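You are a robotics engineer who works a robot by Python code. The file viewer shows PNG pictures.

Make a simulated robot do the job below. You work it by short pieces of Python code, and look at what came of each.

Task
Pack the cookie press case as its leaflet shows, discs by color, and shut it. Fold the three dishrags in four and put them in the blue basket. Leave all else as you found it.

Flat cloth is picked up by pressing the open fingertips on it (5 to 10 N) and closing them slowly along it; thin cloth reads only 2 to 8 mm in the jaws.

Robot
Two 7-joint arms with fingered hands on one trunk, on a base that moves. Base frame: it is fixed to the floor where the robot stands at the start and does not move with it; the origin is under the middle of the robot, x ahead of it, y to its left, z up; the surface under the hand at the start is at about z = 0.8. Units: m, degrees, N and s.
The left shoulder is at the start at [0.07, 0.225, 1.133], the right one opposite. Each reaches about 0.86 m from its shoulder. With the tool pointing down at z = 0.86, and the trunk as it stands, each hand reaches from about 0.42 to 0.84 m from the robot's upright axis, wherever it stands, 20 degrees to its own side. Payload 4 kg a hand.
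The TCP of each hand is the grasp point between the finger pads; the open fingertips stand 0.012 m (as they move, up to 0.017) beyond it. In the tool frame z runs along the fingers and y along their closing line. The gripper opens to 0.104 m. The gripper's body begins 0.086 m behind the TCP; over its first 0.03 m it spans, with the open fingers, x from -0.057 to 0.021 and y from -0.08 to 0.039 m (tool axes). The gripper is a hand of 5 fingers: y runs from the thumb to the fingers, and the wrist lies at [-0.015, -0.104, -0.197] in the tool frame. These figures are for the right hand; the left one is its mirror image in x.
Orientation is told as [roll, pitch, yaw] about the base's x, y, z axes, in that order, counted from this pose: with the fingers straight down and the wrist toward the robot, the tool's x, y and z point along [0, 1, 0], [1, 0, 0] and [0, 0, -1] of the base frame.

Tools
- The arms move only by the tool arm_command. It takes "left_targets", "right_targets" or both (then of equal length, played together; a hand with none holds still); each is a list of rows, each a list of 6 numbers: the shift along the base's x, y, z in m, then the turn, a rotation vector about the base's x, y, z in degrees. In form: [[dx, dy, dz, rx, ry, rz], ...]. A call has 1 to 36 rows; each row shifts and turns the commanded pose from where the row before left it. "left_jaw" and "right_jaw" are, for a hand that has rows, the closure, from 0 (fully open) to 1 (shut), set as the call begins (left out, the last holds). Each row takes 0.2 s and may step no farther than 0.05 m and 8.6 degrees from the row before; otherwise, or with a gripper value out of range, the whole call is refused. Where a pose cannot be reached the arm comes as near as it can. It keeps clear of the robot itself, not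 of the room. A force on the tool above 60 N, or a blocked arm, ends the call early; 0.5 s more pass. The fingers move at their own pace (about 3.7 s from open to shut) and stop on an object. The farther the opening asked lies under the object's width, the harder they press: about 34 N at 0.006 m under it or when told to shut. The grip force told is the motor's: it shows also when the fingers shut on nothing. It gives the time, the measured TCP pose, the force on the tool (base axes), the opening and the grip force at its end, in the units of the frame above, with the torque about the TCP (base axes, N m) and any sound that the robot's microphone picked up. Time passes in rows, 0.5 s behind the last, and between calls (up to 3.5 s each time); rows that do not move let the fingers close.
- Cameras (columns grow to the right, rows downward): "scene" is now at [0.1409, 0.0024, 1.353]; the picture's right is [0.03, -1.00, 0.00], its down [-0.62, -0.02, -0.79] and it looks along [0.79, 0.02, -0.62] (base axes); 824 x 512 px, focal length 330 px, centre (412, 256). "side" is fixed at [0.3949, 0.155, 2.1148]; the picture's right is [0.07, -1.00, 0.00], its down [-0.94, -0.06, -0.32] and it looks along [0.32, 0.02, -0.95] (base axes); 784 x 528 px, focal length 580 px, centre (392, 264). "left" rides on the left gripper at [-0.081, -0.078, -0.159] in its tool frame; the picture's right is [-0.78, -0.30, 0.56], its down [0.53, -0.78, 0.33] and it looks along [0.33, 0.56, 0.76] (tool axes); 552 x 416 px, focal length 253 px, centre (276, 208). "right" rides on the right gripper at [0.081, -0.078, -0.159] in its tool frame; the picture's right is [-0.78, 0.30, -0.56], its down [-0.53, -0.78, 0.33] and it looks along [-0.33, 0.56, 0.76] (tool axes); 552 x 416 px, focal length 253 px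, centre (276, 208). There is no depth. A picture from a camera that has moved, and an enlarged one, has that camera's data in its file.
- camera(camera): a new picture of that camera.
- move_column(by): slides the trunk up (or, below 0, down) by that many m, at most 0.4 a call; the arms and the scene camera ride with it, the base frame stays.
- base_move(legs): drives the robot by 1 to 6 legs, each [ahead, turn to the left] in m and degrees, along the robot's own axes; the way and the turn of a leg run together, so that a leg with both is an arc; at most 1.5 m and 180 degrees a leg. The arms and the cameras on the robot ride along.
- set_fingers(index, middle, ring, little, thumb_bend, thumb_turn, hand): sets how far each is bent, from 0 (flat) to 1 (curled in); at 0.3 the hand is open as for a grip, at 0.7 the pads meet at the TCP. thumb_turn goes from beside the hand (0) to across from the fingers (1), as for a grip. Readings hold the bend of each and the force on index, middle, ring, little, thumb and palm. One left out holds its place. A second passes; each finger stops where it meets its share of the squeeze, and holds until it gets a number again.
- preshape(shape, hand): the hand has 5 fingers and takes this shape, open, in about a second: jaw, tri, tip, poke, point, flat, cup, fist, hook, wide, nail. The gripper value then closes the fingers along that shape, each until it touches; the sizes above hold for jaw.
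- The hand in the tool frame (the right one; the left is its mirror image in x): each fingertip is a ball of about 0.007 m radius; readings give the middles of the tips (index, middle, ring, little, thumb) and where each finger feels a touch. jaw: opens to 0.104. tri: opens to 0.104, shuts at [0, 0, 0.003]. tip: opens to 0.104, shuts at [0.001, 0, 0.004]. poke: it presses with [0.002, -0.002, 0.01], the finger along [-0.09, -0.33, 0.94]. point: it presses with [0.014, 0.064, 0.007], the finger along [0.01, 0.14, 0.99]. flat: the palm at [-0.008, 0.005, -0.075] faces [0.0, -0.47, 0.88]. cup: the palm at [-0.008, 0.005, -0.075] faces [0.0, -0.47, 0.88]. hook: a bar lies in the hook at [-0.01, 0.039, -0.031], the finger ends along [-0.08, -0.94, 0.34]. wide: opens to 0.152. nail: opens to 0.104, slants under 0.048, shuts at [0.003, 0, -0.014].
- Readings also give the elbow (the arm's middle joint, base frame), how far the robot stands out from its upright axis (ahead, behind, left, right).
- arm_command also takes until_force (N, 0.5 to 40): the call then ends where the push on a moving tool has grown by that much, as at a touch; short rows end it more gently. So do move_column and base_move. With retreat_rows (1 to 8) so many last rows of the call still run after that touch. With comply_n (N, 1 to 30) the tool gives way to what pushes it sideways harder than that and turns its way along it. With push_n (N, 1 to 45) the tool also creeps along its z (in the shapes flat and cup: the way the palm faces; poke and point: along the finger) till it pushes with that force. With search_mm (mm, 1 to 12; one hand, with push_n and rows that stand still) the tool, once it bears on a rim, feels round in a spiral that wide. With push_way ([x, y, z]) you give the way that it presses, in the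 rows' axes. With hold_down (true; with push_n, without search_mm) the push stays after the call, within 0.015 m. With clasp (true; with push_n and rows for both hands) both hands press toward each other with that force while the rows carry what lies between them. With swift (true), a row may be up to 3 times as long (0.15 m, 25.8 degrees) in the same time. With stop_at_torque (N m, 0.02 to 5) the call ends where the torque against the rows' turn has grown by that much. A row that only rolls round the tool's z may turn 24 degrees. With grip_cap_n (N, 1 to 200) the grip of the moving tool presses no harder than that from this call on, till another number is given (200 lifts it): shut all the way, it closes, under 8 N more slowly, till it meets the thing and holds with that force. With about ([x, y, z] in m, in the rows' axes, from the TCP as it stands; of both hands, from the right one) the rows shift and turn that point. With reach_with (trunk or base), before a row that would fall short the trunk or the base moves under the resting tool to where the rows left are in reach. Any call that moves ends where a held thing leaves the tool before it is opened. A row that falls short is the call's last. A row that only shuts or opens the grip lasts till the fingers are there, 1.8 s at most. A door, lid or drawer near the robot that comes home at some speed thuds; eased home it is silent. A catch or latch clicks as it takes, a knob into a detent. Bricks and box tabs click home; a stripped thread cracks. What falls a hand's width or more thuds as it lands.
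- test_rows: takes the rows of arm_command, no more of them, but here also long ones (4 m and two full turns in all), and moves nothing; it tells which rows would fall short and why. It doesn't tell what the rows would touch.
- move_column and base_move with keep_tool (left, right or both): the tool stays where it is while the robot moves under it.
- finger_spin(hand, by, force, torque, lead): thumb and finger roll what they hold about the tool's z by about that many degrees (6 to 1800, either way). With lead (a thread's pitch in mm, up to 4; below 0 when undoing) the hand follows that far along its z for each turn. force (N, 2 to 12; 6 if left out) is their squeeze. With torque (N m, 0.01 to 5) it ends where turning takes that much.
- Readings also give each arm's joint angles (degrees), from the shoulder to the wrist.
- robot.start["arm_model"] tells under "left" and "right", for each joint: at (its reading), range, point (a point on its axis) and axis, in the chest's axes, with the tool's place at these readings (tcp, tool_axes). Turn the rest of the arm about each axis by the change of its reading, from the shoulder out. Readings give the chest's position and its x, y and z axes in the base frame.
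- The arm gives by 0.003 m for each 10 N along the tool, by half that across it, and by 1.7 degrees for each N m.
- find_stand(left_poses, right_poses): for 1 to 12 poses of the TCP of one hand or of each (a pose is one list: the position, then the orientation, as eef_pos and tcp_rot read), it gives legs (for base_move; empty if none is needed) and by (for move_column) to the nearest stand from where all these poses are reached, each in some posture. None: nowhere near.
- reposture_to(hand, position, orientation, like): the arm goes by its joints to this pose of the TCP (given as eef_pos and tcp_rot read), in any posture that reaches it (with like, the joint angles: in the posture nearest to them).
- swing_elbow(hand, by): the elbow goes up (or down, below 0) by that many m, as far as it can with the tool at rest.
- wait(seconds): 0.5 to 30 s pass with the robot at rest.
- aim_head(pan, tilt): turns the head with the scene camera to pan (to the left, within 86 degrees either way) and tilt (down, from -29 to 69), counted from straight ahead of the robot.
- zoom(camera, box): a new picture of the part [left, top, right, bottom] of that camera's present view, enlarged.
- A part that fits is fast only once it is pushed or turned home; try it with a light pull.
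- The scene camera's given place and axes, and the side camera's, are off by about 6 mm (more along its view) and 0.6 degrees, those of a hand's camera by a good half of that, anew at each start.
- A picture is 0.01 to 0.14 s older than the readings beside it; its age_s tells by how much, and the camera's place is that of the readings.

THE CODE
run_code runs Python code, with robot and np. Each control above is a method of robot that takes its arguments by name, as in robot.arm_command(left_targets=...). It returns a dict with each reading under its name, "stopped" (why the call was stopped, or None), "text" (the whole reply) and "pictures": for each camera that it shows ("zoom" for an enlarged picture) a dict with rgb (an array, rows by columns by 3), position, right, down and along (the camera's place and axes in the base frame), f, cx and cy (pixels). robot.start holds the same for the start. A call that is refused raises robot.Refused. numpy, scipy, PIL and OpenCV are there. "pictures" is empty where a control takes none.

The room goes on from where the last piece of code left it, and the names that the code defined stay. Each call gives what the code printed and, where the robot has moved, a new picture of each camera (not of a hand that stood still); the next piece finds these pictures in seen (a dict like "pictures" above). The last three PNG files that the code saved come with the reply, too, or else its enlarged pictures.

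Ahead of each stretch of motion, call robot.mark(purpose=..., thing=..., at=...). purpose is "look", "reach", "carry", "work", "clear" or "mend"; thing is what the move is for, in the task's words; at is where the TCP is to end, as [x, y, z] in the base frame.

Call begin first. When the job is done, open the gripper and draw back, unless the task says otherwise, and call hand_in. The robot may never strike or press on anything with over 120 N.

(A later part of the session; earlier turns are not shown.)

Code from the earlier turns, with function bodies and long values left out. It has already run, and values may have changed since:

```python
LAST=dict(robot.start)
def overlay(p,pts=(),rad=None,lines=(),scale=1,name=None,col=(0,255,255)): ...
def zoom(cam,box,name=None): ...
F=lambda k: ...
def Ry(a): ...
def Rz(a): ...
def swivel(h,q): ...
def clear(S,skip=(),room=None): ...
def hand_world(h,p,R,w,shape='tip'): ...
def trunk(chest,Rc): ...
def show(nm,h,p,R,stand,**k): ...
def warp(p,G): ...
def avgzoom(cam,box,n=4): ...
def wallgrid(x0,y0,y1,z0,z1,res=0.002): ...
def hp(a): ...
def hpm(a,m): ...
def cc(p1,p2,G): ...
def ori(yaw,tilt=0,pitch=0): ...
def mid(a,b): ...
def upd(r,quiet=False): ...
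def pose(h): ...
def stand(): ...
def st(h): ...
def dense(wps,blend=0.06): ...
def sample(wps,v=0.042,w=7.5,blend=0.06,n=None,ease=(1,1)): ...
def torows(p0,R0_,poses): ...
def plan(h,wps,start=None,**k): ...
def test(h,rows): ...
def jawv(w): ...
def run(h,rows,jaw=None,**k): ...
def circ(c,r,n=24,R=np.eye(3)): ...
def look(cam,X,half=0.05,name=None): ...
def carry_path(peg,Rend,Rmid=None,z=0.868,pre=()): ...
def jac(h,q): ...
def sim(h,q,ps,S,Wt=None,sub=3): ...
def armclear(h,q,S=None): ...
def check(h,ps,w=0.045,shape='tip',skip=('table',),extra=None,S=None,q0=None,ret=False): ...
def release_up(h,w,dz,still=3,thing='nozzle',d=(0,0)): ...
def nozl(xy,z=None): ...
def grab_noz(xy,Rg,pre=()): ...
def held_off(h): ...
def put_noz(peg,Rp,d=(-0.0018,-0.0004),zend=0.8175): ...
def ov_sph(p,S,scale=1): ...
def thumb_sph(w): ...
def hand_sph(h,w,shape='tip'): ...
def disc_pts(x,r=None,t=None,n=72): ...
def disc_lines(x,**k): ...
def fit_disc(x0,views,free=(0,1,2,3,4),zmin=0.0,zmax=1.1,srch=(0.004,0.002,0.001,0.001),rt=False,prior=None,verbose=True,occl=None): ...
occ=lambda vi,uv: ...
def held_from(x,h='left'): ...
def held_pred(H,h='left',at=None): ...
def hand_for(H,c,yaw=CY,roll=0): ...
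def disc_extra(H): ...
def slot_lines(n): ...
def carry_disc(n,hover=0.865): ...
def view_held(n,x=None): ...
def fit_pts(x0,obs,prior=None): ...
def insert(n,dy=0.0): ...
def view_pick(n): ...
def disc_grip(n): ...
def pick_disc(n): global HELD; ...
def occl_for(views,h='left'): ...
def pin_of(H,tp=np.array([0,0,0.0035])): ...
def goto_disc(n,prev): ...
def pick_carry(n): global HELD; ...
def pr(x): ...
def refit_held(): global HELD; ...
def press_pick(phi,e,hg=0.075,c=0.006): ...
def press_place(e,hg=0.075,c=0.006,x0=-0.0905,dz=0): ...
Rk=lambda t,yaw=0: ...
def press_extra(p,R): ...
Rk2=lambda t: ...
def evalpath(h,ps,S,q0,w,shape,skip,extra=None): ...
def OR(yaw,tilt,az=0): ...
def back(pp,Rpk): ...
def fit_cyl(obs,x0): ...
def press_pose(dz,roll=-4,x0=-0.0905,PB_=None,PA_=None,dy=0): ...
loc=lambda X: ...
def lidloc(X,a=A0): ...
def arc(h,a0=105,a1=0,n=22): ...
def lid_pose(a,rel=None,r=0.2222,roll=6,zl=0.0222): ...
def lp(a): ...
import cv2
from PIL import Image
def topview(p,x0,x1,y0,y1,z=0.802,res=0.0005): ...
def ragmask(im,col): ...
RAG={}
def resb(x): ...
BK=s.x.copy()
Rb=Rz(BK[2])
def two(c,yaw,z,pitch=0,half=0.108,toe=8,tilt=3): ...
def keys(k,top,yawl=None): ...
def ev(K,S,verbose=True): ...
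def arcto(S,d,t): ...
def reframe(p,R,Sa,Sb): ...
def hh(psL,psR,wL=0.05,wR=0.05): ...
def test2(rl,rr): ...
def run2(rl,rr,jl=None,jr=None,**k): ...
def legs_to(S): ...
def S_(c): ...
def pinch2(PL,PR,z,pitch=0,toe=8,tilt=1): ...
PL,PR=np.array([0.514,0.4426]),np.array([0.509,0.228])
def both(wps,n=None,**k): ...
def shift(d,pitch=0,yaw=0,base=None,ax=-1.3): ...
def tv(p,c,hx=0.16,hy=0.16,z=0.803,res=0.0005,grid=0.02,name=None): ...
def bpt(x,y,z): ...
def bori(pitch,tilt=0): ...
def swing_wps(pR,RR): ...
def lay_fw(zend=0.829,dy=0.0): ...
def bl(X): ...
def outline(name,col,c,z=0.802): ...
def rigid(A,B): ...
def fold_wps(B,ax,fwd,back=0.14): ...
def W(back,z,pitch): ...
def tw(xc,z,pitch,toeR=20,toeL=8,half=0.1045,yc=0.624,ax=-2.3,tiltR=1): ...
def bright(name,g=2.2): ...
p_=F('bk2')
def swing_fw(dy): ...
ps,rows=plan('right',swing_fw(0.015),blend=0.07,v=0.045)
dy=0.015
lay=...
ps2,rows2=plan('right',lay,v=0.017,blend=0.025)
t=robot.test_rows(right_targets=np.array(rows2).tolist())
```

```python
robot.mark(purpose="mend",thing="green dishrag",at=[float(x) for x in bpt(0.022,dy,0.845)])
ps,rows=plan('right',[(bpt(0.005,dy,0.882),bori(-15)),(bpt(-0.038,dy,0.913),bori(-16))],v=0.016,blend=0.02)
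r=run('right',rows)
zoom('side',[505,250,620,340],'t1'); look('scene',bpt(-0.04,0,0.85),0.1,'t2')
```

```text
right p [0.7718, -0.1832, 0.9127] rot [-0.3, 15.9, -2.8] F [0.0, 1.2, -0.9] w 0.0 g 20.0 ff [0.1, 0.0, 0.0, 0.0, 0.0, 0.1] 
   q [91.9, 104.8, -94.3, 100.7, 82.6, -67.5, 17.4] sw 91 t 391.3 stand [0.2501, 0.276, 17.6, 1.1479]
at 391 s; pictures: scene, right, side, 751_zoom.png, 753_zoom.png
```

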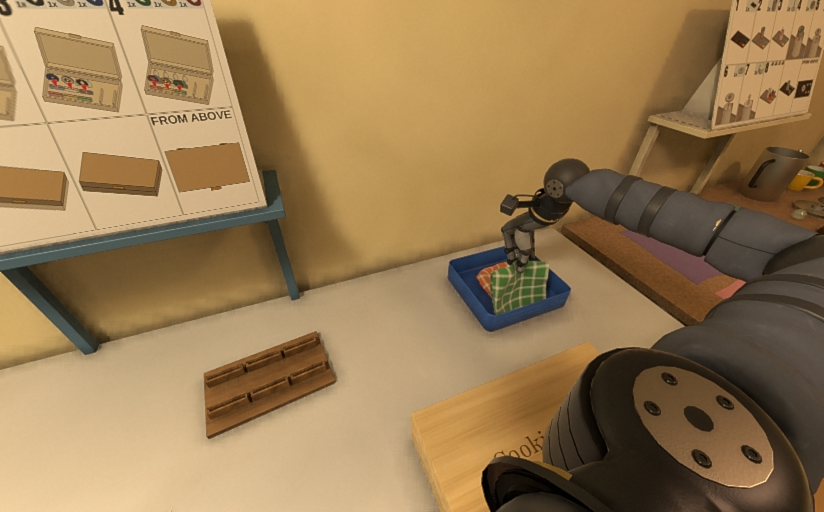

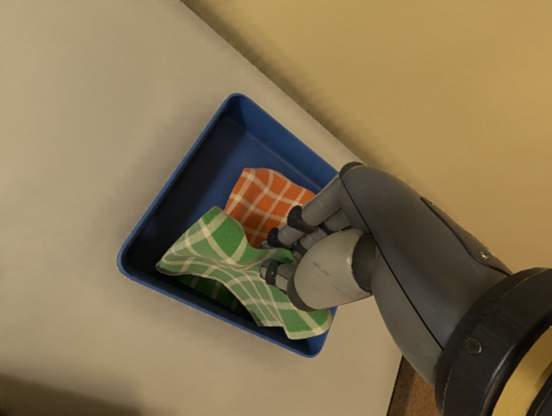

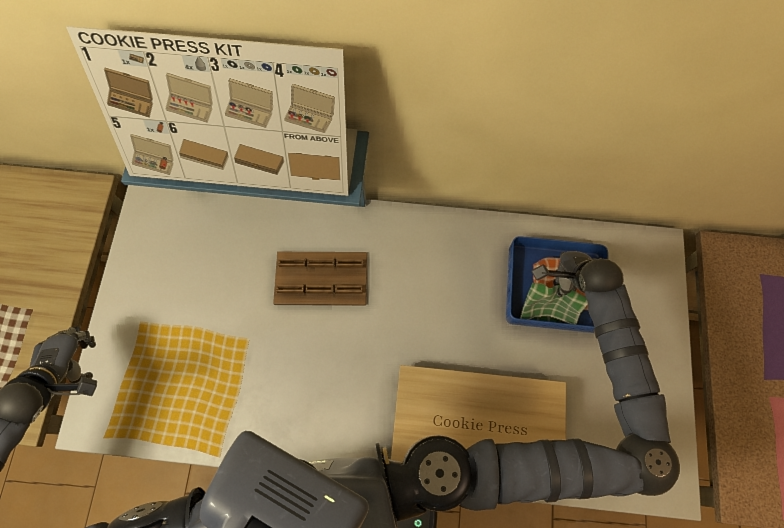

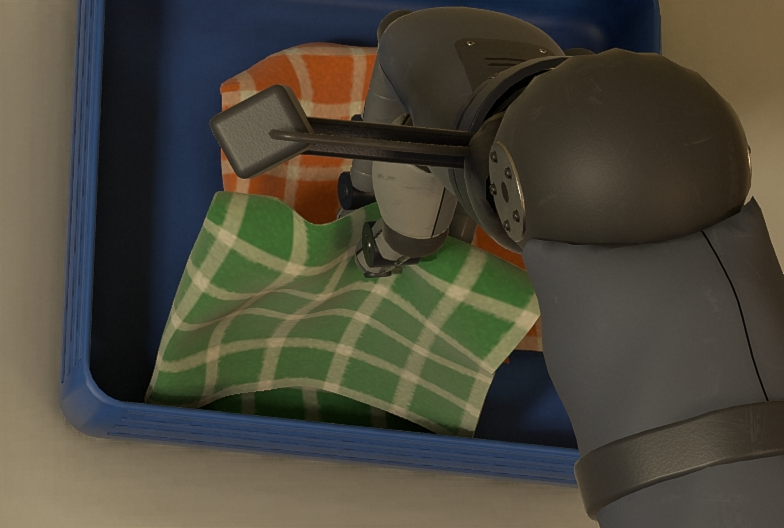

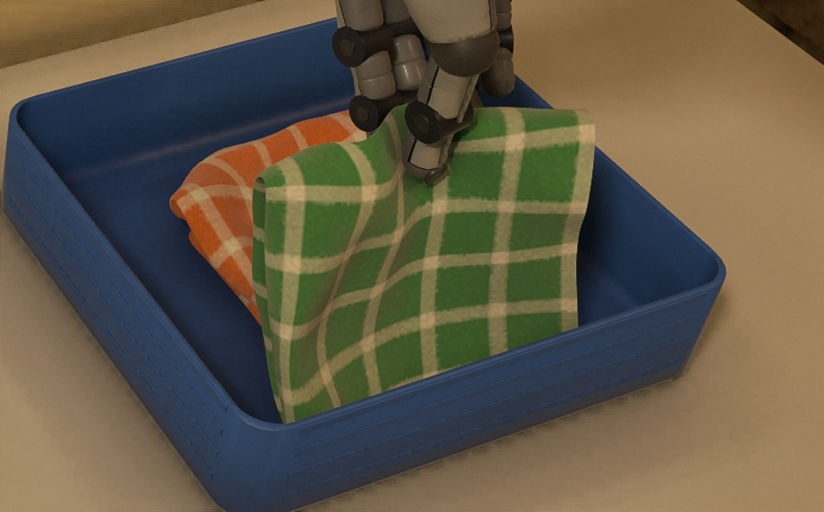

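```python
ps,rows=plan('right',[(bpt(-0.012,dy,0.885),bori(-16)),(bpt(0.008,dy,0.862),bori(-17)),(bpt(0.02,dy,0.846),bori(-18))],v=0.014,blend=0.015)
check('right',ps,w=0,shape='jaw',skip=())
r=run('right',rows)
zoom('side',[505,250,620,340],'t1'); look('scene',bpt(-0.02,0,0.83),0.1,'t2')
```

```text
right 9 rows; hand (0.0246, 'bkB', 10, 8) arm (0.1779, 'wall', 17, 8) self (0.3574, 0) lim (42, 'j2', 0) err 0.0000 end sw 101 [88.0, 92.0, -103.0, 85.0, 87.0, -57.0, 14.0]
right p [0.8294, -0.1852, 0.8465] rot [0.0, 18.1, -2.3] F [-1.0, 0.8, -2.0] w 0.0 g 20.1 ff [0.1, 0.0, 0.0, 0.1, 0.1, 0.0] 
   q [86.3, 91.7, -100.8, 84.5, 86.9, -57.1, 14.0] sw 101 t 393.5 stand [0.2503, 0.276, 17.6, 1.1479]
at 394 s; pictures: scene, right, side, 756_zoom.png, 758_zoom.png
```

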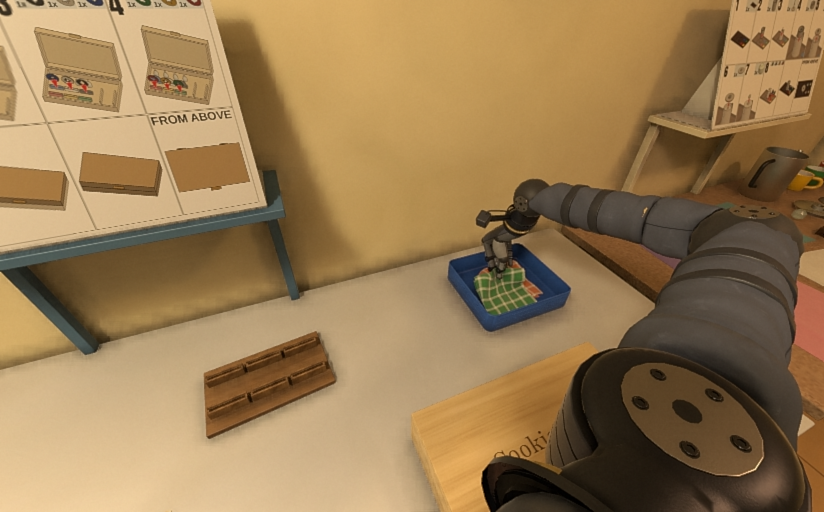

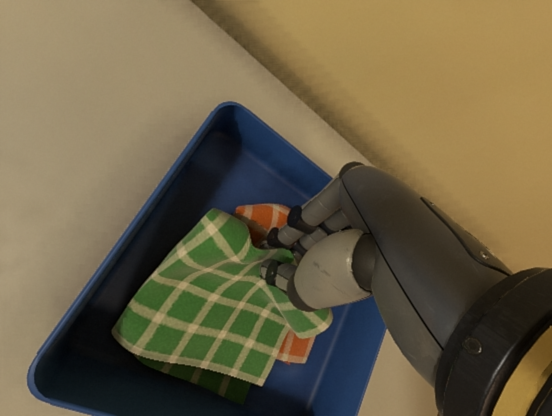

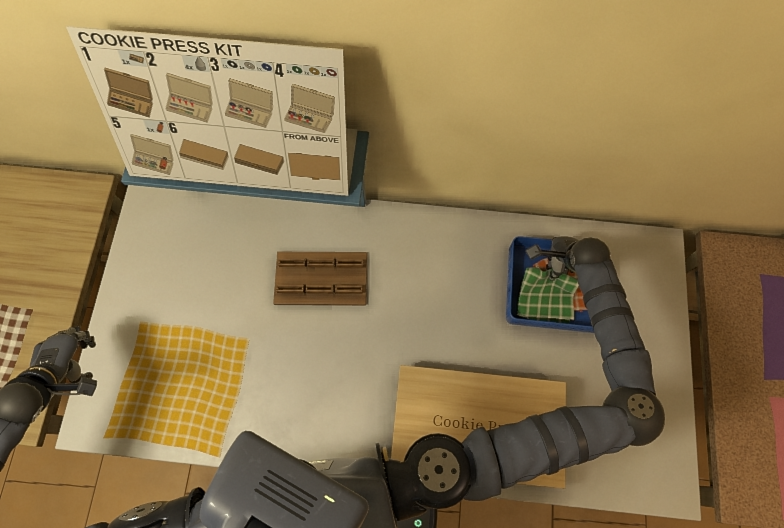

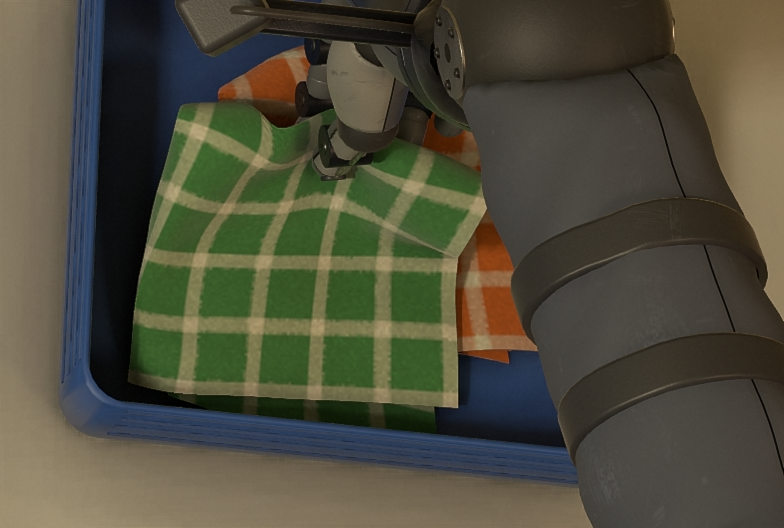

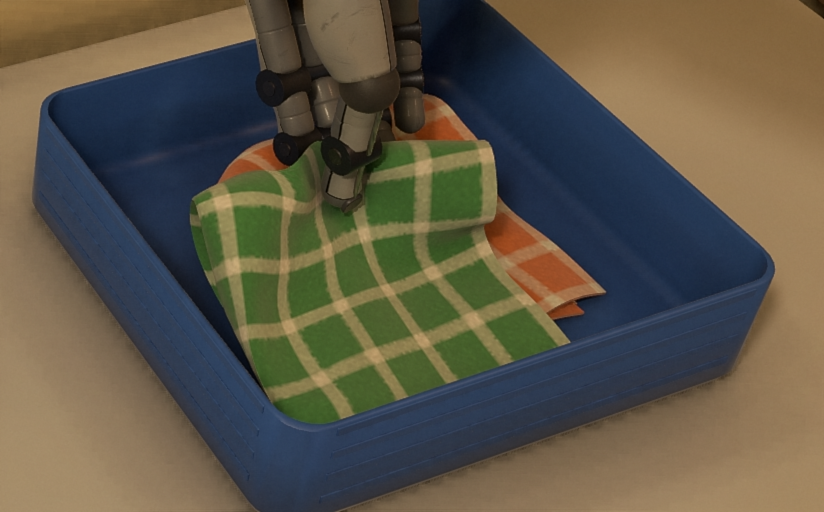

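```python
robot.mark(purpose="clear",thing="green dishrag",at=[float(x) for x in bpt(0.025,dy,0.93)])
p,R=pose('right')
ps=[(p+Rb@np.array(d),R) for d in ([0.0008,0,0.001],[0.002,0,0.002],[0.004,0,0.0035],[0.006,0,0.005],[0.008,0,0.007],[0.009,0,0.009])]
print([round(clear(hand_world('right',a,b,min(0.036,0.0056*(i+1)),'jaw'),skip=('table',))[0],4) for i,(a,b) in enumerate(ps)])
r=run('right',torows(p,R,ps),jaw=jawv(0.036))
zoom('side',[505,235,620,340],'t1'); look('scene',bpt(0,0,0.83),0.11,'t2')
```

```text
[0.0229, 0.0209, 0.0185, 0.0164, 0.0149, 0.0145]
right p [0.8382, -0.186, 0.8556] rot [0.0, 18.0, -2.3] F [0.6, 0.5, -0.8] w 0.0355 g 0.1 ff [0.0, 0.0, 0.1, 0.1, 0.0, 0.0] 
   q [86.8, 90.6, -99.7, 82.8, 87.3, -58.7, 13.2] sw 100 t 395.2 stand [0.2502, 0.2759, 17.6, 1.1479]
at 395 s; pictures: scene, right, side, 761_zoom.png, 763_zoom.png
```

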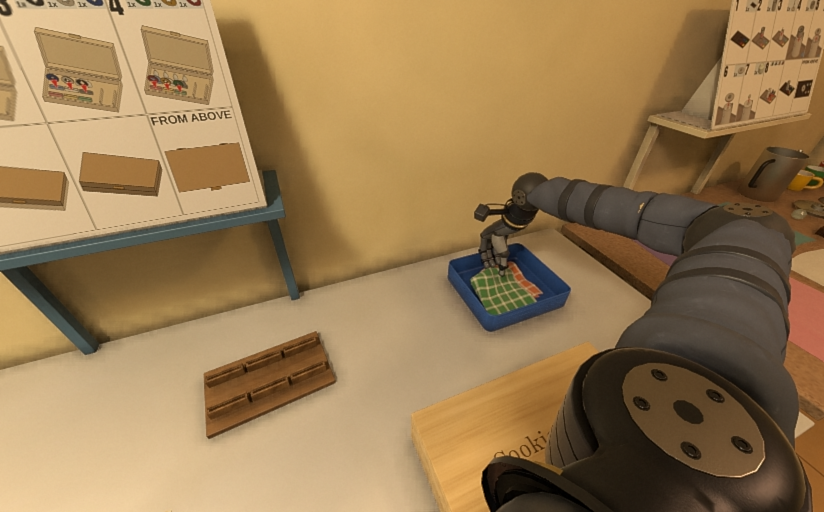

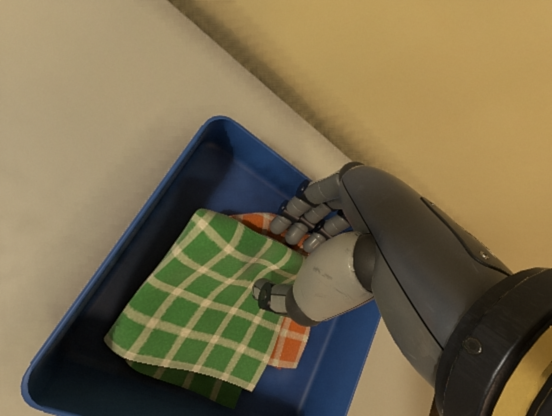

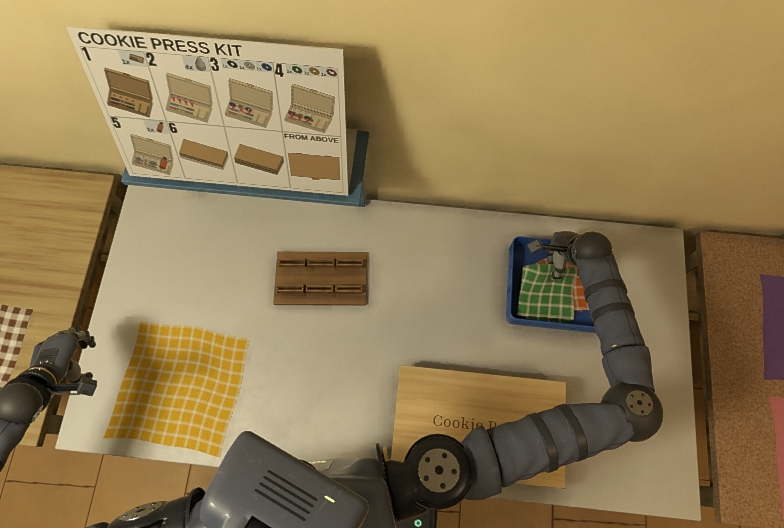

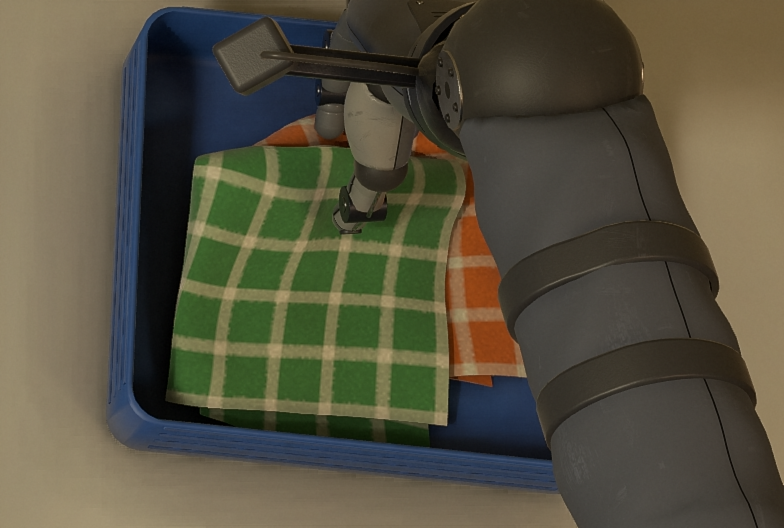

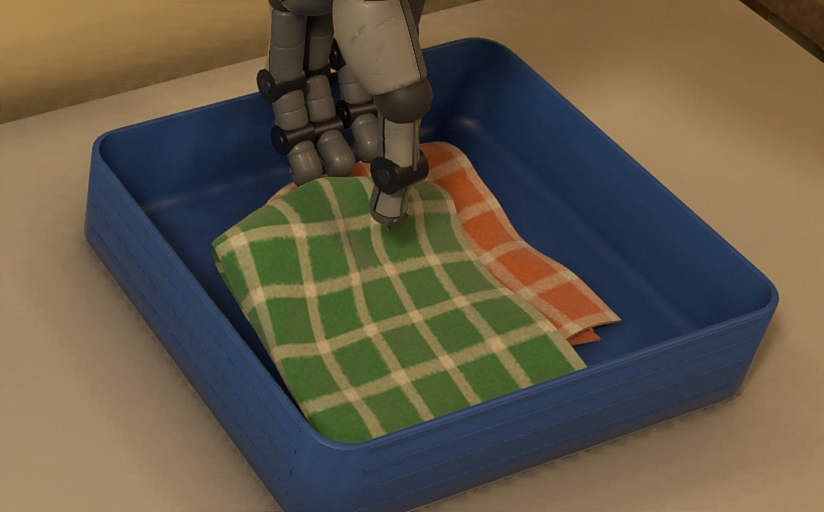

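```python
zoom('side',[95,310,260,470],'ye2')
YL,YR=np.array([0.423,0.648]),np.array([0.6337,0.6277])
im=tv(F('ye2'),(0.52,0.64),0.16,0.16,z=0.802)
for P in (YL,YR): cv2.circle(im,(int(round((0.80-P[1])/0.0005)),int(round((0.68-P[0])/0.0005))),5,(255,0,0),2)
Image.fromarray(im).save('m.png')
Sn=list(stand())
def tw2(c,yaw,z,pitch,half=0.1045,toe=8):
    out={}
    for h,s in (('left',1),('right',-1)):
        out[h]=(np.array([c[0],c[1],z])+Rz(yaw)@np.array([0,s*half,0]),Rz(yaw)@Ry(-pitch)@ori(-s*toe,s*1))
    return out
def ywps(yl,top):
    d=(Rz(yl)@[1,0,0])[:2]; top=np.array(top); c0=(YL+YR)/2
    up=[tw2(c0+[0.003,0.006],82,0.90,5),tw2(top,yl,0.95,28)]
    dn=[tw2(top-0.005*d,yl,0.92,30),tw2(top-0.06*d,yl,0.897,30),tw2(top-0.117*d,yl,0.854,27),tw2(top-0.145*d,yl,0.824,24)]
    return up,dn,top-0.11*d
for H in (55,62,68):
    SY=[Sn[0],Sn[1],H,Sn[3]]; print('heading',H)
    hv=pinch2(YL,YR,0.95,0.5); tg=pinch2(YL,YR,0.813,0.5)
    hL,hR=reframe(*hv['left'],SY,Sn),reframe(*hv['right'],SY,Sn)
    pa,_=plan('left',[hL]); qa=check('left',pa,w=0.05,shape='jaw')
    pb,_=plan('right',[(bpt(0.02,0.03,0.93),bori(-5)),(np.array([0.78,0.1,0.96]),ori(25)),hR]); qb=check('right',pb,w=0.05,shape='jaw')
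    up,dn,c2=ywps(H-2,(0.615,0.745))
    for h,q in (('left',qa),('right',qb)):
        ps_,_=plan(h,[tg[h]],start=hv[h]); q=check(h,ps_,w=0.05,shape='jaw',S=SY,q0=q)
        ps_,_=plan(h,[w[h] for w in up+dn],start=tg[h],v=0.02); q=check(h,ps_,w=0,shape='jaw',S=SY,q0=q)
    ps_,_=plan('right',[(np.array([c2[0]+0.03,c2[1]-0.03,0.895]),ori(H+45)),(np.array([c2[0],c2[1],0.815]),ori(H+90)),(np.array([c2[0],c2[1],0.965]),ori(H+90))],start=dn[-1]['right']); check('right',ps_,w=0.05,shape='jaw',S=SY,q0=q)
```

```text
top-left 0.68 0.8 res 0.0005
heading 55
left 10 rows; hand (0.1422, 'rack', 0, 9) arm (0.1077, 'table', 7, 9) self (0.1265, 9) lim (-23, 'j6', 9) err 0.0000 end sw 49 [52.0, 15.0, -58.0, 134.0, 23.0, -138.0, 88.0]
right 16 rows; hand (0.0238, 'bkB', 9, 0) arm (0.105, 'shelf', 17, 15) self (0.2188, 11) lim (15, 'j4', 9) err 0.0000 end sw 91 [91.0, 51.0, -92.0, 117.0, 70.0, -56.0, 36.0]
left 6 rows; hand (0.2828, 'rack', 49, 5) arm (0.1445, 'table', 14, 5) self (0.1147, 5) lim (-21, 'j6', 0) err 0.0000 end sw 52 [40.0, 25.0, -72.0, 127.0, 9.0, -117.0, 93.0]
left 25 rows; hand (0.2859, 'rack', 49, 0) arm (0.1272, 'table', 17, 24) self (0.104, 24) lim (-9, 'j6', 4) err 0.0000 end sw 65 [39.0, 41.0, -80.0, 131.0, -14.0, -81.0, 76.0]
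right 6 rows; hand (0.1566, 'rack', 32, 5) arm (0.0136, 'shelf', 7, 2) self (0.2369, 0) lim (27, 'j4', 1) err 0.0000 end sw 94 [76.0, 48.0, -98.0, 112.0, 50.0, -44.0, 41.0]
right 21 rows; hand (0.119, 'rack', 21, 20) arm (0.0122, 'shelf', 7, 5) self (0.1005, 20) lim (9, 'j4', 20) err 0.0000 end sw 84 [56.0, 49.0, -99.0, 135.0, -12.0, -83.0, 92.0]
right 17 rows; hand (0.1373, 'rack', 21, 0) arm (0.0161, 'shelf', 7, 5) self (0.1069, 0) lim (9, 'j4', 1) err 0.0000 end sw 92 [93.0, 36.0, -92.0, 101.0, 111.0, -57.0, -31.0]
heading 62
left 11 rows; hand (0.1267, 'rack', 0, 10) arm (0.1105, 'table', 7, 8) self (0.1304, 10) lim (-19, 'j6', 10) err 0.0000 end sw 49 [54.0, 9.0, -61.0, 129.0, 22.0, -134.0, 85.0]
right 14 rows; hand (0.0243, 'bkB', 9, 0) arm (0.1267, 'shelf', 17, 13) self (0.2177, 11) lim (15, 'j4', 9) err 0.0000 end sw 91 [92.0, 62.0, -92.0, 123.0, 69.0, -57.0, 38.0]
left 6 rows; hand (0.2828, 'rack', 49, 5) arm (0.1457, 'table', 14, 5) self (0.1204, 5) lim (-18, 'j6', 0) err 0.0000 end sw 51 [43.0, 18.0, -75.0, 122.0, 9.0, -114.0, 90.0]
left 24 rows; hand (0.2859, 'rack', 49, 0) arm (0.1223, 'table', 17, 23) self (0.1012, 23) lim (-6, 'j6', 4) err 0.0000 end sw 60 [44.0, 27.0, -87.0, 126.0, -14.0, -91.0, 78.0]
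right 6 rows; hand (0.1566, 'rack', 32, 5) arm (0.0046, 'shelf', 7, 2) self (0.222, 0) lim (21, 'j4', 0) err 0.0000 end sw 96 [75.0, 59.0, -99.0, 118.0, 47.0, -44.0, 46.0]
right 21 rows; hand (0.1104, 'rack', 21, 20) arm (0.0034, 'shelf', 7, 6) self (0.118, 20) lim (6, 'j4', 18) err 0.0000 end sw 94 [54.0, 65.0, -99.0, 138.0, -16.0, -70.0, 93.0]
right 17 rows; hand (0.1238, 'rack', 43, 0) arm (0.0036, 'shelf', 7, 4) self (0.1239, 0) lim (6, 'j4', 1) err 0.0000 end sw 92 [94.0, 47.0, -93.0, 105.0, 115.0, -59.0, -39.0]
heading 68
left 12 rows; hand (0.1216, 'rack', 0, 11) arm (0.1114, 'table', 7, 8) self (0.1301, 11) lim (-16, 'j6', 11) err 0.0000 end sw 49 [56.0, 4.0, -63.0, 124.0, 21.0, -131.0, 82.0]
right 13 rows; hand (0.0239, 'bkB', 9, 0) arm (0.161, 'shelf', 17, 12) self (0.2089, 12) lim (14, 'j4', 9) err 0.0000 end sw 91 [92.0, 72.0, -92.0, 128.0, 68.0, -58.0, 39.0]
left 6 rows; hand (0.2828, 'rack', 49, 5) arm (0.1471, 'table', 14, 5) self (0.124, 5) lim (-14, 'j6', 0) err 0.0000 end sw 51 [44.0, 13.0, -77.0, 118.0, 9.0, -111.0, 87.0]
left 24 rows; hand (0.2702, 'rack', 49, 23) arm (0.1183, 'table', 16, 23) self (0.0874, 23) lim (-3, 'j6', 4) err 0.0000 end sw 59 [47.0, 15.0, -91.0, 120.0, -14.0, -97.0, 81.0]
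right 6 rows; hand (0.1566, 'rack', 32, 5) arm (0.0, 'shelf', 7, 3) self (0.2089, 0) lim (16, 'j4', 0) err 0.0000 end sw 98 [75.0, 68.0, -101.0, 122.0, 43.0, -43.0, 49.0]
right 21 rows; hand (0.1033, 'rack', 44, 20) arm (-0.0001, 'shelf', 7, 2) self (0.124, 20) lim (6, 'j4', 20) err 0.0000 end sw 106 [54.0, 79.0, -101.0, 138.0, -20.0, -58.0, 97.0]
right 17 rows; hand (0.1096, 'rack', 33, 0) arm (0.0016, 'shelf', 7, 5) self (0.1254, 0) lim (5, 'j4', 0) err 0.0000 end sw 91 [93.0, 57.0, -91.0, 108.0, 117.0, -63.0, -45.0]
at 395 s; pictures: m.png
```

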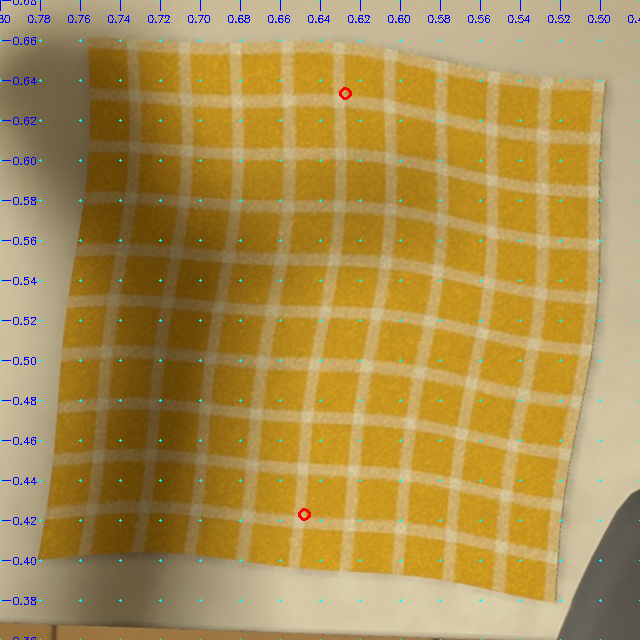

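```python
fy,thy=rigid(RAG['or'],RAG['ye']); off=np.array([0.004,0])
YL,YR=fy(PL+off),fy(PR+off); print(YL,YR,thy)
def ywps(yl,top):
    d=(Rz(yl)@[1,0,0])[:2]; top=np.array(top); c0=(YL+YR)/2
    up=[tw2(c0+[0.006,0.0],-4,0.90,5,half=0.107),tw2(top,yl,0.95,26,half=0.107)]
    dn=[tw2(top-0.005*d,yl,0.92,28,half=0.107),tw2(top-0.06*d,yl,0.897,28,half=0.107),tw2(top-0.117*d,yl,0.854,26,half=0.107),tw2(top-0.145*d,yl,0.824,24,half=0.107)]
    return up,dn,top-0.11*d
def evalY(leg,yl,top):
    SY=[float(x) for x in arcto(Sn,*leg)]; H=SY[2]; print('leg',leg,np.round(SY,3))
    hv=pinch2(YL,YR,0.93,0.5); tg=pinch2(YL,YR,0.813,0.5)
    hL,hR=reframe(*hv['left'],SY,Sn),reframe(*hv['right'],SY,Sn); print(' hover now',hL[0].round(3),hR[0].round(3))
    pa,_=plan('left',[hL]); qa=check('left',pa,w=0.05,shape='jaw')
    pb,_=plan('right',[(bpt(0.02,0.03,0.93),bori(-5)),(np.array([0.76,0.1,0.95]),ori(5)),hR]); qb=check('right',pb,w=0.05,shape='jaw')
    up,dn,c2=ywps(yl,top)
    for h,q in (('left',qa),('right',qb)):
        ps_,_=plan(h,[tg[h]],start=hv[h]); q=check(h,ps_,w=0.05,shape='jaw',S=SY,q0=q)
        ps_,_=plan(h,[w[h] for w in up+dn],start=tg[h],v=0.02); q=check(h,ps_,w=0,shape='jaw',S=SY,q0=q)
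    ps_,_=plan('right',[(np.array([c2[0]-0.02,c2[1]-0.04,0.895]),ori(yl+45)),(np.array([c2[0],c2[1],0.815]),ori(yl+90)),(np.array([c2[0],c2[1],0.965]),ori(yl+90))],start=dn[-1]['right']); check('right',ps_,w=0.05,shape='jaw',S=SY,q0=q)
evalY((-0.12,0),10,(0.68,0.61))
evalY((-0.14,8),15,(0.67,0.61))
evalY((0,0),15,(0.76,0.64))
```

```text
[0.5356 0.7421] [0.5162 0.5283] -3.8519076040850444
leg (-0.12, 0) [ 0.136  0.24  17.6    1.148]
 hover now [0.65  0.778 0.93 ] [0.631 0.565 0.93 ]
left 6 rows; hand (0.1974, 'shelf', 38, 5) arm (0.2051, 'table', 9, 5) self (0.2513, 0) lim (18, 'j4', 0) err 0.0000 end sw 64 [34.0, 64.0, -21.0, 102.0, 78.0, -72.0, -9.0]
right 22 rows; hand (0.0242, 'bkB', 9, 0) arm (0.1231, 'shelf', 7, 18) self (0.1604, 13) lim (5, 'j4', 11) err 0.0000 end sw 90 [88.0, -12.0, -92.0, 90.0, 54.0, -104.0, 113.0]
left 5 rows; hand (0.2928, 'shelf', 24, 0) arm (0.1618, 'table', 15, 4) self (0.3103, 4) lim (42, 'j4', 0) err 0.0000 end sw 69 [22.0, 60.0, -24.0, 97.0, 73.0, -58.0, -15.0]
left 22 rows; hand (0.2108, 'shelf', 10, 10) arm (0.1222, 'table', 17, 21) self (0.2189, 21) lim (24, 'j4', 21) err 0.0000 end sw 68 [-12.0, 56.0, -5.0, 120.0, 32.0, -34.0, 21.0]
right 5 rows; hand (0.1605, 'rack', 24, 4) arm (0.1596, 'lid', 7, 4) self (0.1727, 0) lim (10, 'j2', 4) err 0.0000 end sw 90 [78.0, -13.0, -104.0, 85.0, 45.0, -95.0, 118.0]
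right 24 rows; hand (0.0921, 'rack', 14, 15) arm (0.1209, 'table', 17, 23) self (0.1257, 23) lim (10, 'j2', 0) err 0.0000 end sw 100 [81.0, -5.0, -117.0, 103.0, 21.0, -98.0, 119.0]
right 17 rows; hand (0.1304, 'rack', 14, 0) arm (0.1293, 'table', 17, 0) self (0.1307, 0) lim (18, 'j2', 0) err 0.0000 end sw 93 [93.0, -3.0, -92.0, 67.0, 103.0, -53.0, -16.0]
leg (-0.14, 8) [ 0.12   0.224 25.6    1.148]
 hover now [0.734 0.731 0.93 ] [0.685 0.522 0.93 ]
left 7 rows; hand (0.109, 'shelf', 42, 6) arm (0.1576, 'table', 7, 6) self (0.2507, 0) lim (18, 'j4', 0) err 0.0000 end sw 53 [49.0, 47.0, -30.0, 90.0, 72.0, -78.0, -15.0]
right 21 rows; hand (0.024, 'bkB', 9, 0) arm (0.1227, 'shelf', 7, 18) self (0.175, 12) lim (6, 'j4', 10) err 0.0000 end sw 90 [88.0, -4.0, -92.0, 92.0, 54.0, -105.0, 115.0]
left 5 rows; hand (0.2928, 'shelf', 24, 0) arm (0.1525, 'table', 14, 4) self (0.2748, 4) lim (39, 'j6', 0) err 0.0000 end sw 56 [38.0, 45.0, -32.0, 85.0, 68.0, -65.0, -22.0]
left 21 rows; hand (0.2271, 'shelf', 10, 10) arm (0.1247, 'table', 17, 20) self (0.2214, 20) lim (27, 'j4', 20) err 0.0000 end sw 56 [6.0, 47.0, -19.0, 117.0, 26.0, -42.0, 21.0]
right 5 rows; hand (0.1605, 'rack', 24, 4) arm (0.1608, 'lid', 7, 4) self (0.2071, 4) lim (11, 'j6', 0) err 0.0000 end sw 90 [78.0, -5.0, -102.0, 87.0, 45.0, -96.0, 119.0]
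right 24 rows; hand (0.0913, 'rack', 14, 15) arm (0.1209, 'table', 17, 23) self (0.1529, 23) lim (14, 'j6', 4) err 0.0000 end sw 100 [81.0, 7.0, -116.0, 109.0, 17.0, -97.0, 117.0]
right 17 rows; hand (0.1271, 'rack', 14, 0) arm (0.1293, 'table', 17, 0) self (0.1576, 0) lim (21, 'j6', 0) err 0.0000 end sw 96 [95.0, 7.0, -94.0, 72.0, 107.0, -52.0, -19.0]
leg (0, 0) [ 0.25   0.276 17.6    1.148]
 hover now [0.536 0.742 0.93 ] [0.516 0.528 0.93 ]
left 6 rows; hand (0.2879, 'shelf', 24, 5) arm (0.2841, 'table', 17, 5) self (0.231, 5) lim (16, 'j4', 0) err 0.0000 end sw 109 [19.0, 105.0, -33.0, 125.0, 99.0, -34.0, -6.0]
right 22 rows; hand (0.0243, 'bkB', 9, 0) arm (0.1222, 'shelf', 7, 17) self (0.0549, 20) lim (-2, 'j6', 19) err 0.0000 end sw 87 [86.0, -19.0, -92.0, 104.0, 58.0, -117.0, 131.0]
left 5 rows; hand (0.2928, 'shelf', 24, 0) arm (0.1671, 'table', 17, 4) self (0.231, 0) lim (19, 'j4', 0) err 0.0000 end sw 109 [10.0, 92.0, -39.0, 119.0, 78.0, -26.0, 0.0]
left 25 rows; hand (0.1541, 'shelf', 6, 14) arm (0.1209, 'table', 17, 24) self (0.1734, 24) lim (14, 'j4', 23) err 0.0000 end sw 83 [-22.0, 67.0, -7.0, 130.0, 5.0, -35.0, 56.0]
right 5 rows; hand (0.1605, 'rack', 24, 4) arm (0.167, 'table', 17, 4) self (0.0552, 0) lim (0, 'j6', 0) err 0.0000 end sw 89 [77.0, -19.0, -108.0, 99.0, 49.0, -106.0, 135.0]
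right 29 rows; hand (0.0503, 'rack', 14, 25) arm (0.1209, 'table', 17, 28) self (0.0532, 2) lim (3, 'j6', 4) err 0.0000 end sw 104 [83.0, -4.0, -120.0, 110.0, 20.0, -98.0, 122.0]
right 17 rows; hand (0.0489, 'rack', 21, 0) arm (0.1256, 'shelf', 7, 2) self (0.1056, 0) lim (19, 'j2', 0) err 0.0000 end sw 99 [97.0, -1.0, -97.0, 75.0, 108.0, -49.0, -16.0]
at 395 s; pictures: none, as the robot has not moved
```

```python
p,R=pose('right')
ps=[(p+Rb@np.array(d),bori(pt)) for d,pt in (([0,0,0.007],-16),([0,0,0.018],-13),([-0.001,0,0.033],-10),([-0.003,0.003,0.052],-6),([-0.006,0.010,0.07],-3),([-0.009,0.018,0.083],-1),([-0.01,0.022,0.088],0))]
print([round(clear(hand_world('right',a,b,min(0.047,0.036+0.0056*(i+1)),'jaw'),skip=('table',))[0],4) for i,(a,b) in enumerate(ps)])
r=run('right',torows(p,R,ps),jaw=jawv(0.047))
look('scene',bpt(0,0,0.83),0.12,'t2'); zoom('right',[20,130,350,416],'t3')
robot.mark(purpose="reach",thing="yellow dishrag",at=[0.526,0.635,0.815])
r=robot.base_move(legs=[[-0.14,5]]); upd(r); print(r['stopped'])
upd(robot.aim_head(pan=15,tilt=44)); st('left'); st('right')
```

```text
[0.0205, 0.0286, 0.0402, 0.0553, 0.0725, 0.086, 0.0913]
right p [0.8291, -0.1639, 0.9433] rot [0.2, 0.2, -2.3] F [-0.4, 0.7, -1.9] w 0.0442 g 0.1 ff [0.0, 0.1, 0.0, 0.0, 0.0, 0.0] 
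   q [94.7, 104.2, -94.9, 103.7, 75.2, -55.4, 23.5] sw 89 t 396.9 stand [0.2501, 0.276, 17.6, 1.1481]
None
left p [0.3711, 0.751, 0.9498] rot [-0.2, -0.3, 17.1] F [0.3, -0.2, -1.4] w 0.0477 g 0.0 ff [0.0, 0.0, 0.1, 0.0, 0.0, 0.1] 
   q [17.1, 107.8, -28.2, 127.8, 74.6, -39.3, 38.2] sw 110 t 400.4 stand [0.1209, 0.2288, 22.3, 1.1481]
right p [0.7354, -0.1593, 0.9431] rot [0.3, 0.2, 2.7] F [-2.4, 2.0, 1.5] w 0.0442 g 0.1 ff [0.0, 0.0, 0.0, 0.0, 0.0, 0.0] 
   q [94.7, 104.2, -94.9, 103.7, 75.3, -55.4, 23.4] sw 89 t 400.4 stand [0.1209, 0.2288, 22.3, 1.1481]
at 400 s; pictures: scene, right, left, side, 768_zoom.png, 769_zoom.png
```

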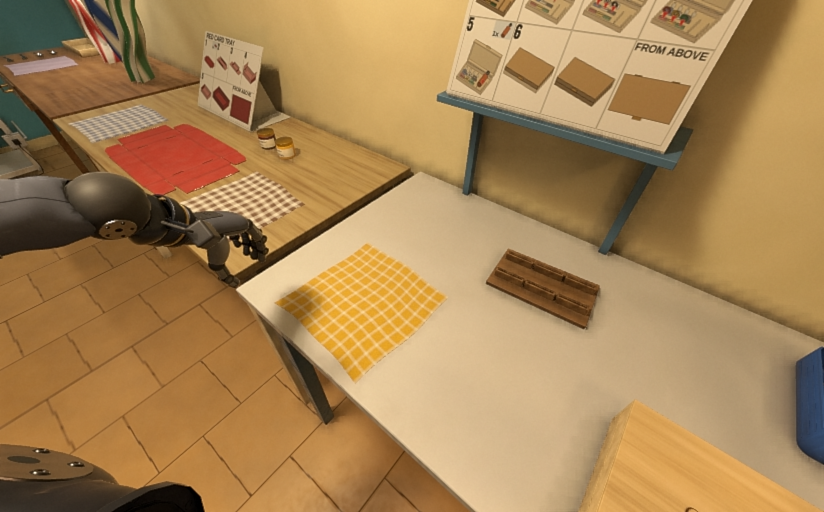

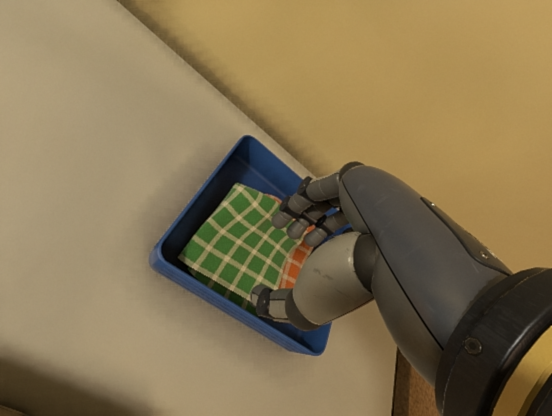

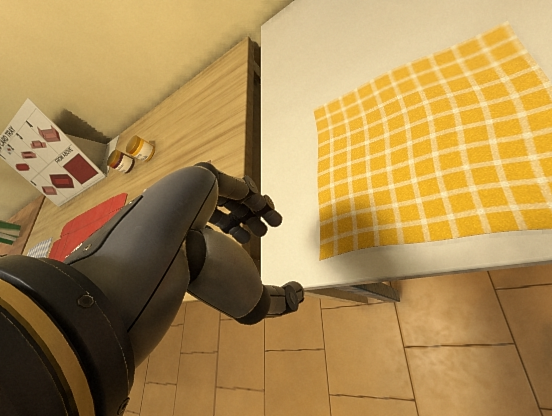

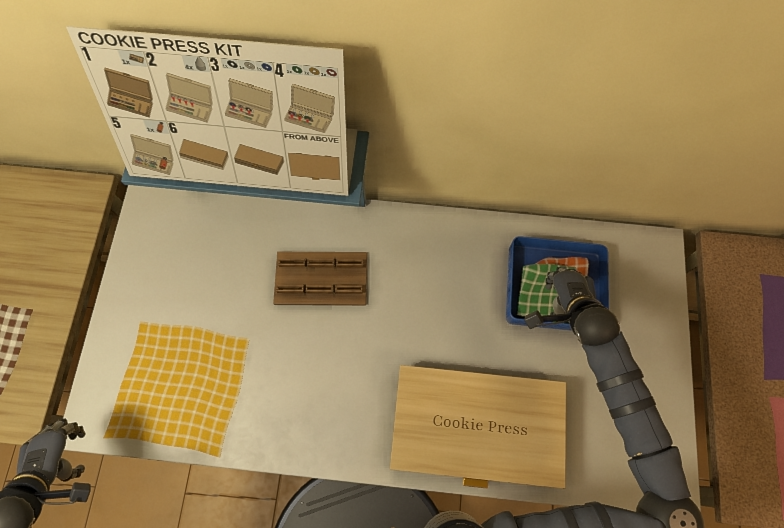

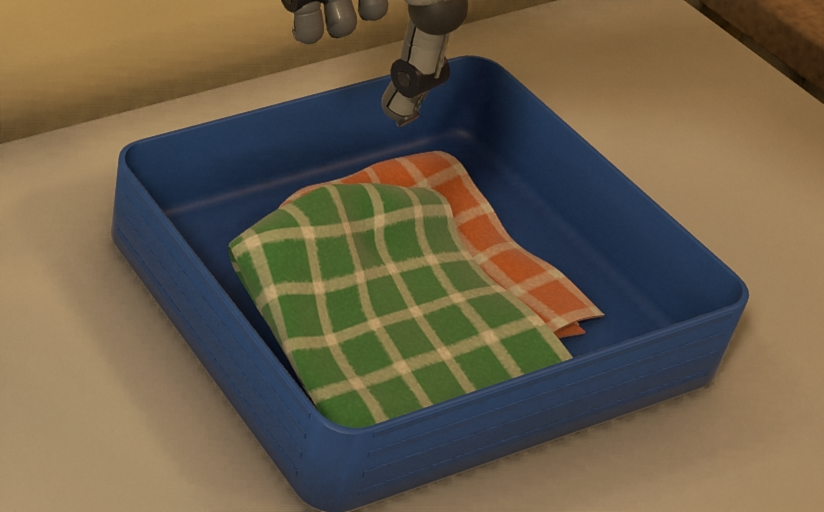

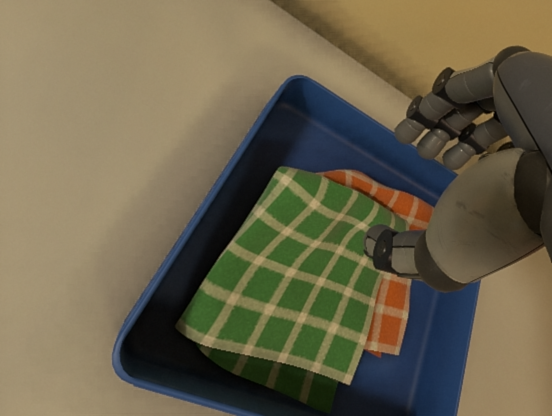

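```python
tL=pinch2(YL,YR,0.819,0.9)['left']; tR=pinch2(YL,YR,0.819,0.3)['right']
hv=pinch2(YL,YR,0.87,0.5)
psR,rowsR=plan('right',[(np.array([0.65,0.15,0.945]),ori(5)),(np.array([0.535,0.48,0.915]),ori(4)),hv['right'],tR],blend=0.08,v=0.046)
n=len(psR)
psL,_=plan('left',[(np.array([0.51,0.76,0.915]),ori(-8)),hv['left'],tL],blend=0.06,n=11); psL=[pose('left')]*(n-11)+psL; rowsL=torows(*pose('left'),psL)
print(n); check('left',psL,w=0.05,shape='jaw'); check('right',psR,w=0.05,shape='jaw'); print(hh(psL,psR))
t=robot.test_rows(left_targets=np.array(rowsL).tolist(),right_targets=np.array(rowsR).tolist()); print(t['text'][:200])
if 'every row' in t['text']:
    r=run2(rowsL,rowsR,jr=jawv(0.05))
    for h in ('left','right'):
        p,R=pose(h); print(h,[(p+R@np.array(x)).round(4).tolist() for x in LAST[h+'_fingertips']])
```

```text
19
left 19 rows; hand (0.3079, 'rack', 3, 18) arm (0.1588, 'table', 14, 18) self (0.246, 0) lim (16, 'j4', 0) err 0.0000 end sw 60 [33.0, 50.0, -29.0, 90.0, 70.0, -63.0, -19.0]
right 19 rows; hand (0.0588, 'lid', 28, 7) arm (0.1646, 'lid', 7, 18) self (0.1866, 10) lim (10, 'j4', 7) err 0.0000 end sw 91 [79.0, -8.0, -102.0, 86.0, 46.0, -95.0, 118.0]
(0.0299, 18, 49, 49)
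every row is in reach
left fingertips at the last pose, as now bent (base frame): [[0.565, 0.729, 0.816], [0.568, 0.746, 0.816], [0.573, 0.761, 0.818], [0.579, 0.776, 0.831], [0.505, 0.749, 0.816]]
ri
left p [0.5356, 0.742, 0.8198] rot [-1.0, -0.9, -13.4] F [-1.2, 0.6, -0.2] w 0.0477 g 0.1 ff [0.0, 0.1, 0.0, 0.1, 0.1, 0.1] 
   q [33.4, 50.6, -29.2, 89.6, 70.3, -63.6, -19.4] sw 60 t 405.3 stand [0.1209, 0.2292, 22.3, 1.1472]
right p [0.5164, 0.5291, 0.8191] rot [0.8, -0.4, 2.8] F [-0.2, -0.5, -1.4] w 0.049 g 0.1 ff [0.0, 0.0, 0.0, 0.0, 0.1, 0.0] 
   q [71.1, -7.2, -94.6, 85.4, 36.6, -100.6, 111.6] sw 79 t 405.3 stand [0.1209, 0.2292, 22.3, 1.1472]
left [[0.564, 0.7289, 0.8162], [0.5682, 0.7462, 0.8164], [0.5737, 0.761, 0.8185], [0.5787, 0.7754, 0.8314], [0.505, 0.7496, 0.8166]]
right [[0.5478, 0.5367, 0.815], [0.549, 0.5199, 0.8151], [0.5505, 0.5027, 0.8187], [0.5537, 0.489, 0.8311], [0.4829, 0.5271, 0.8163]]
at 405 s; pictures: scene, right, left, side
```

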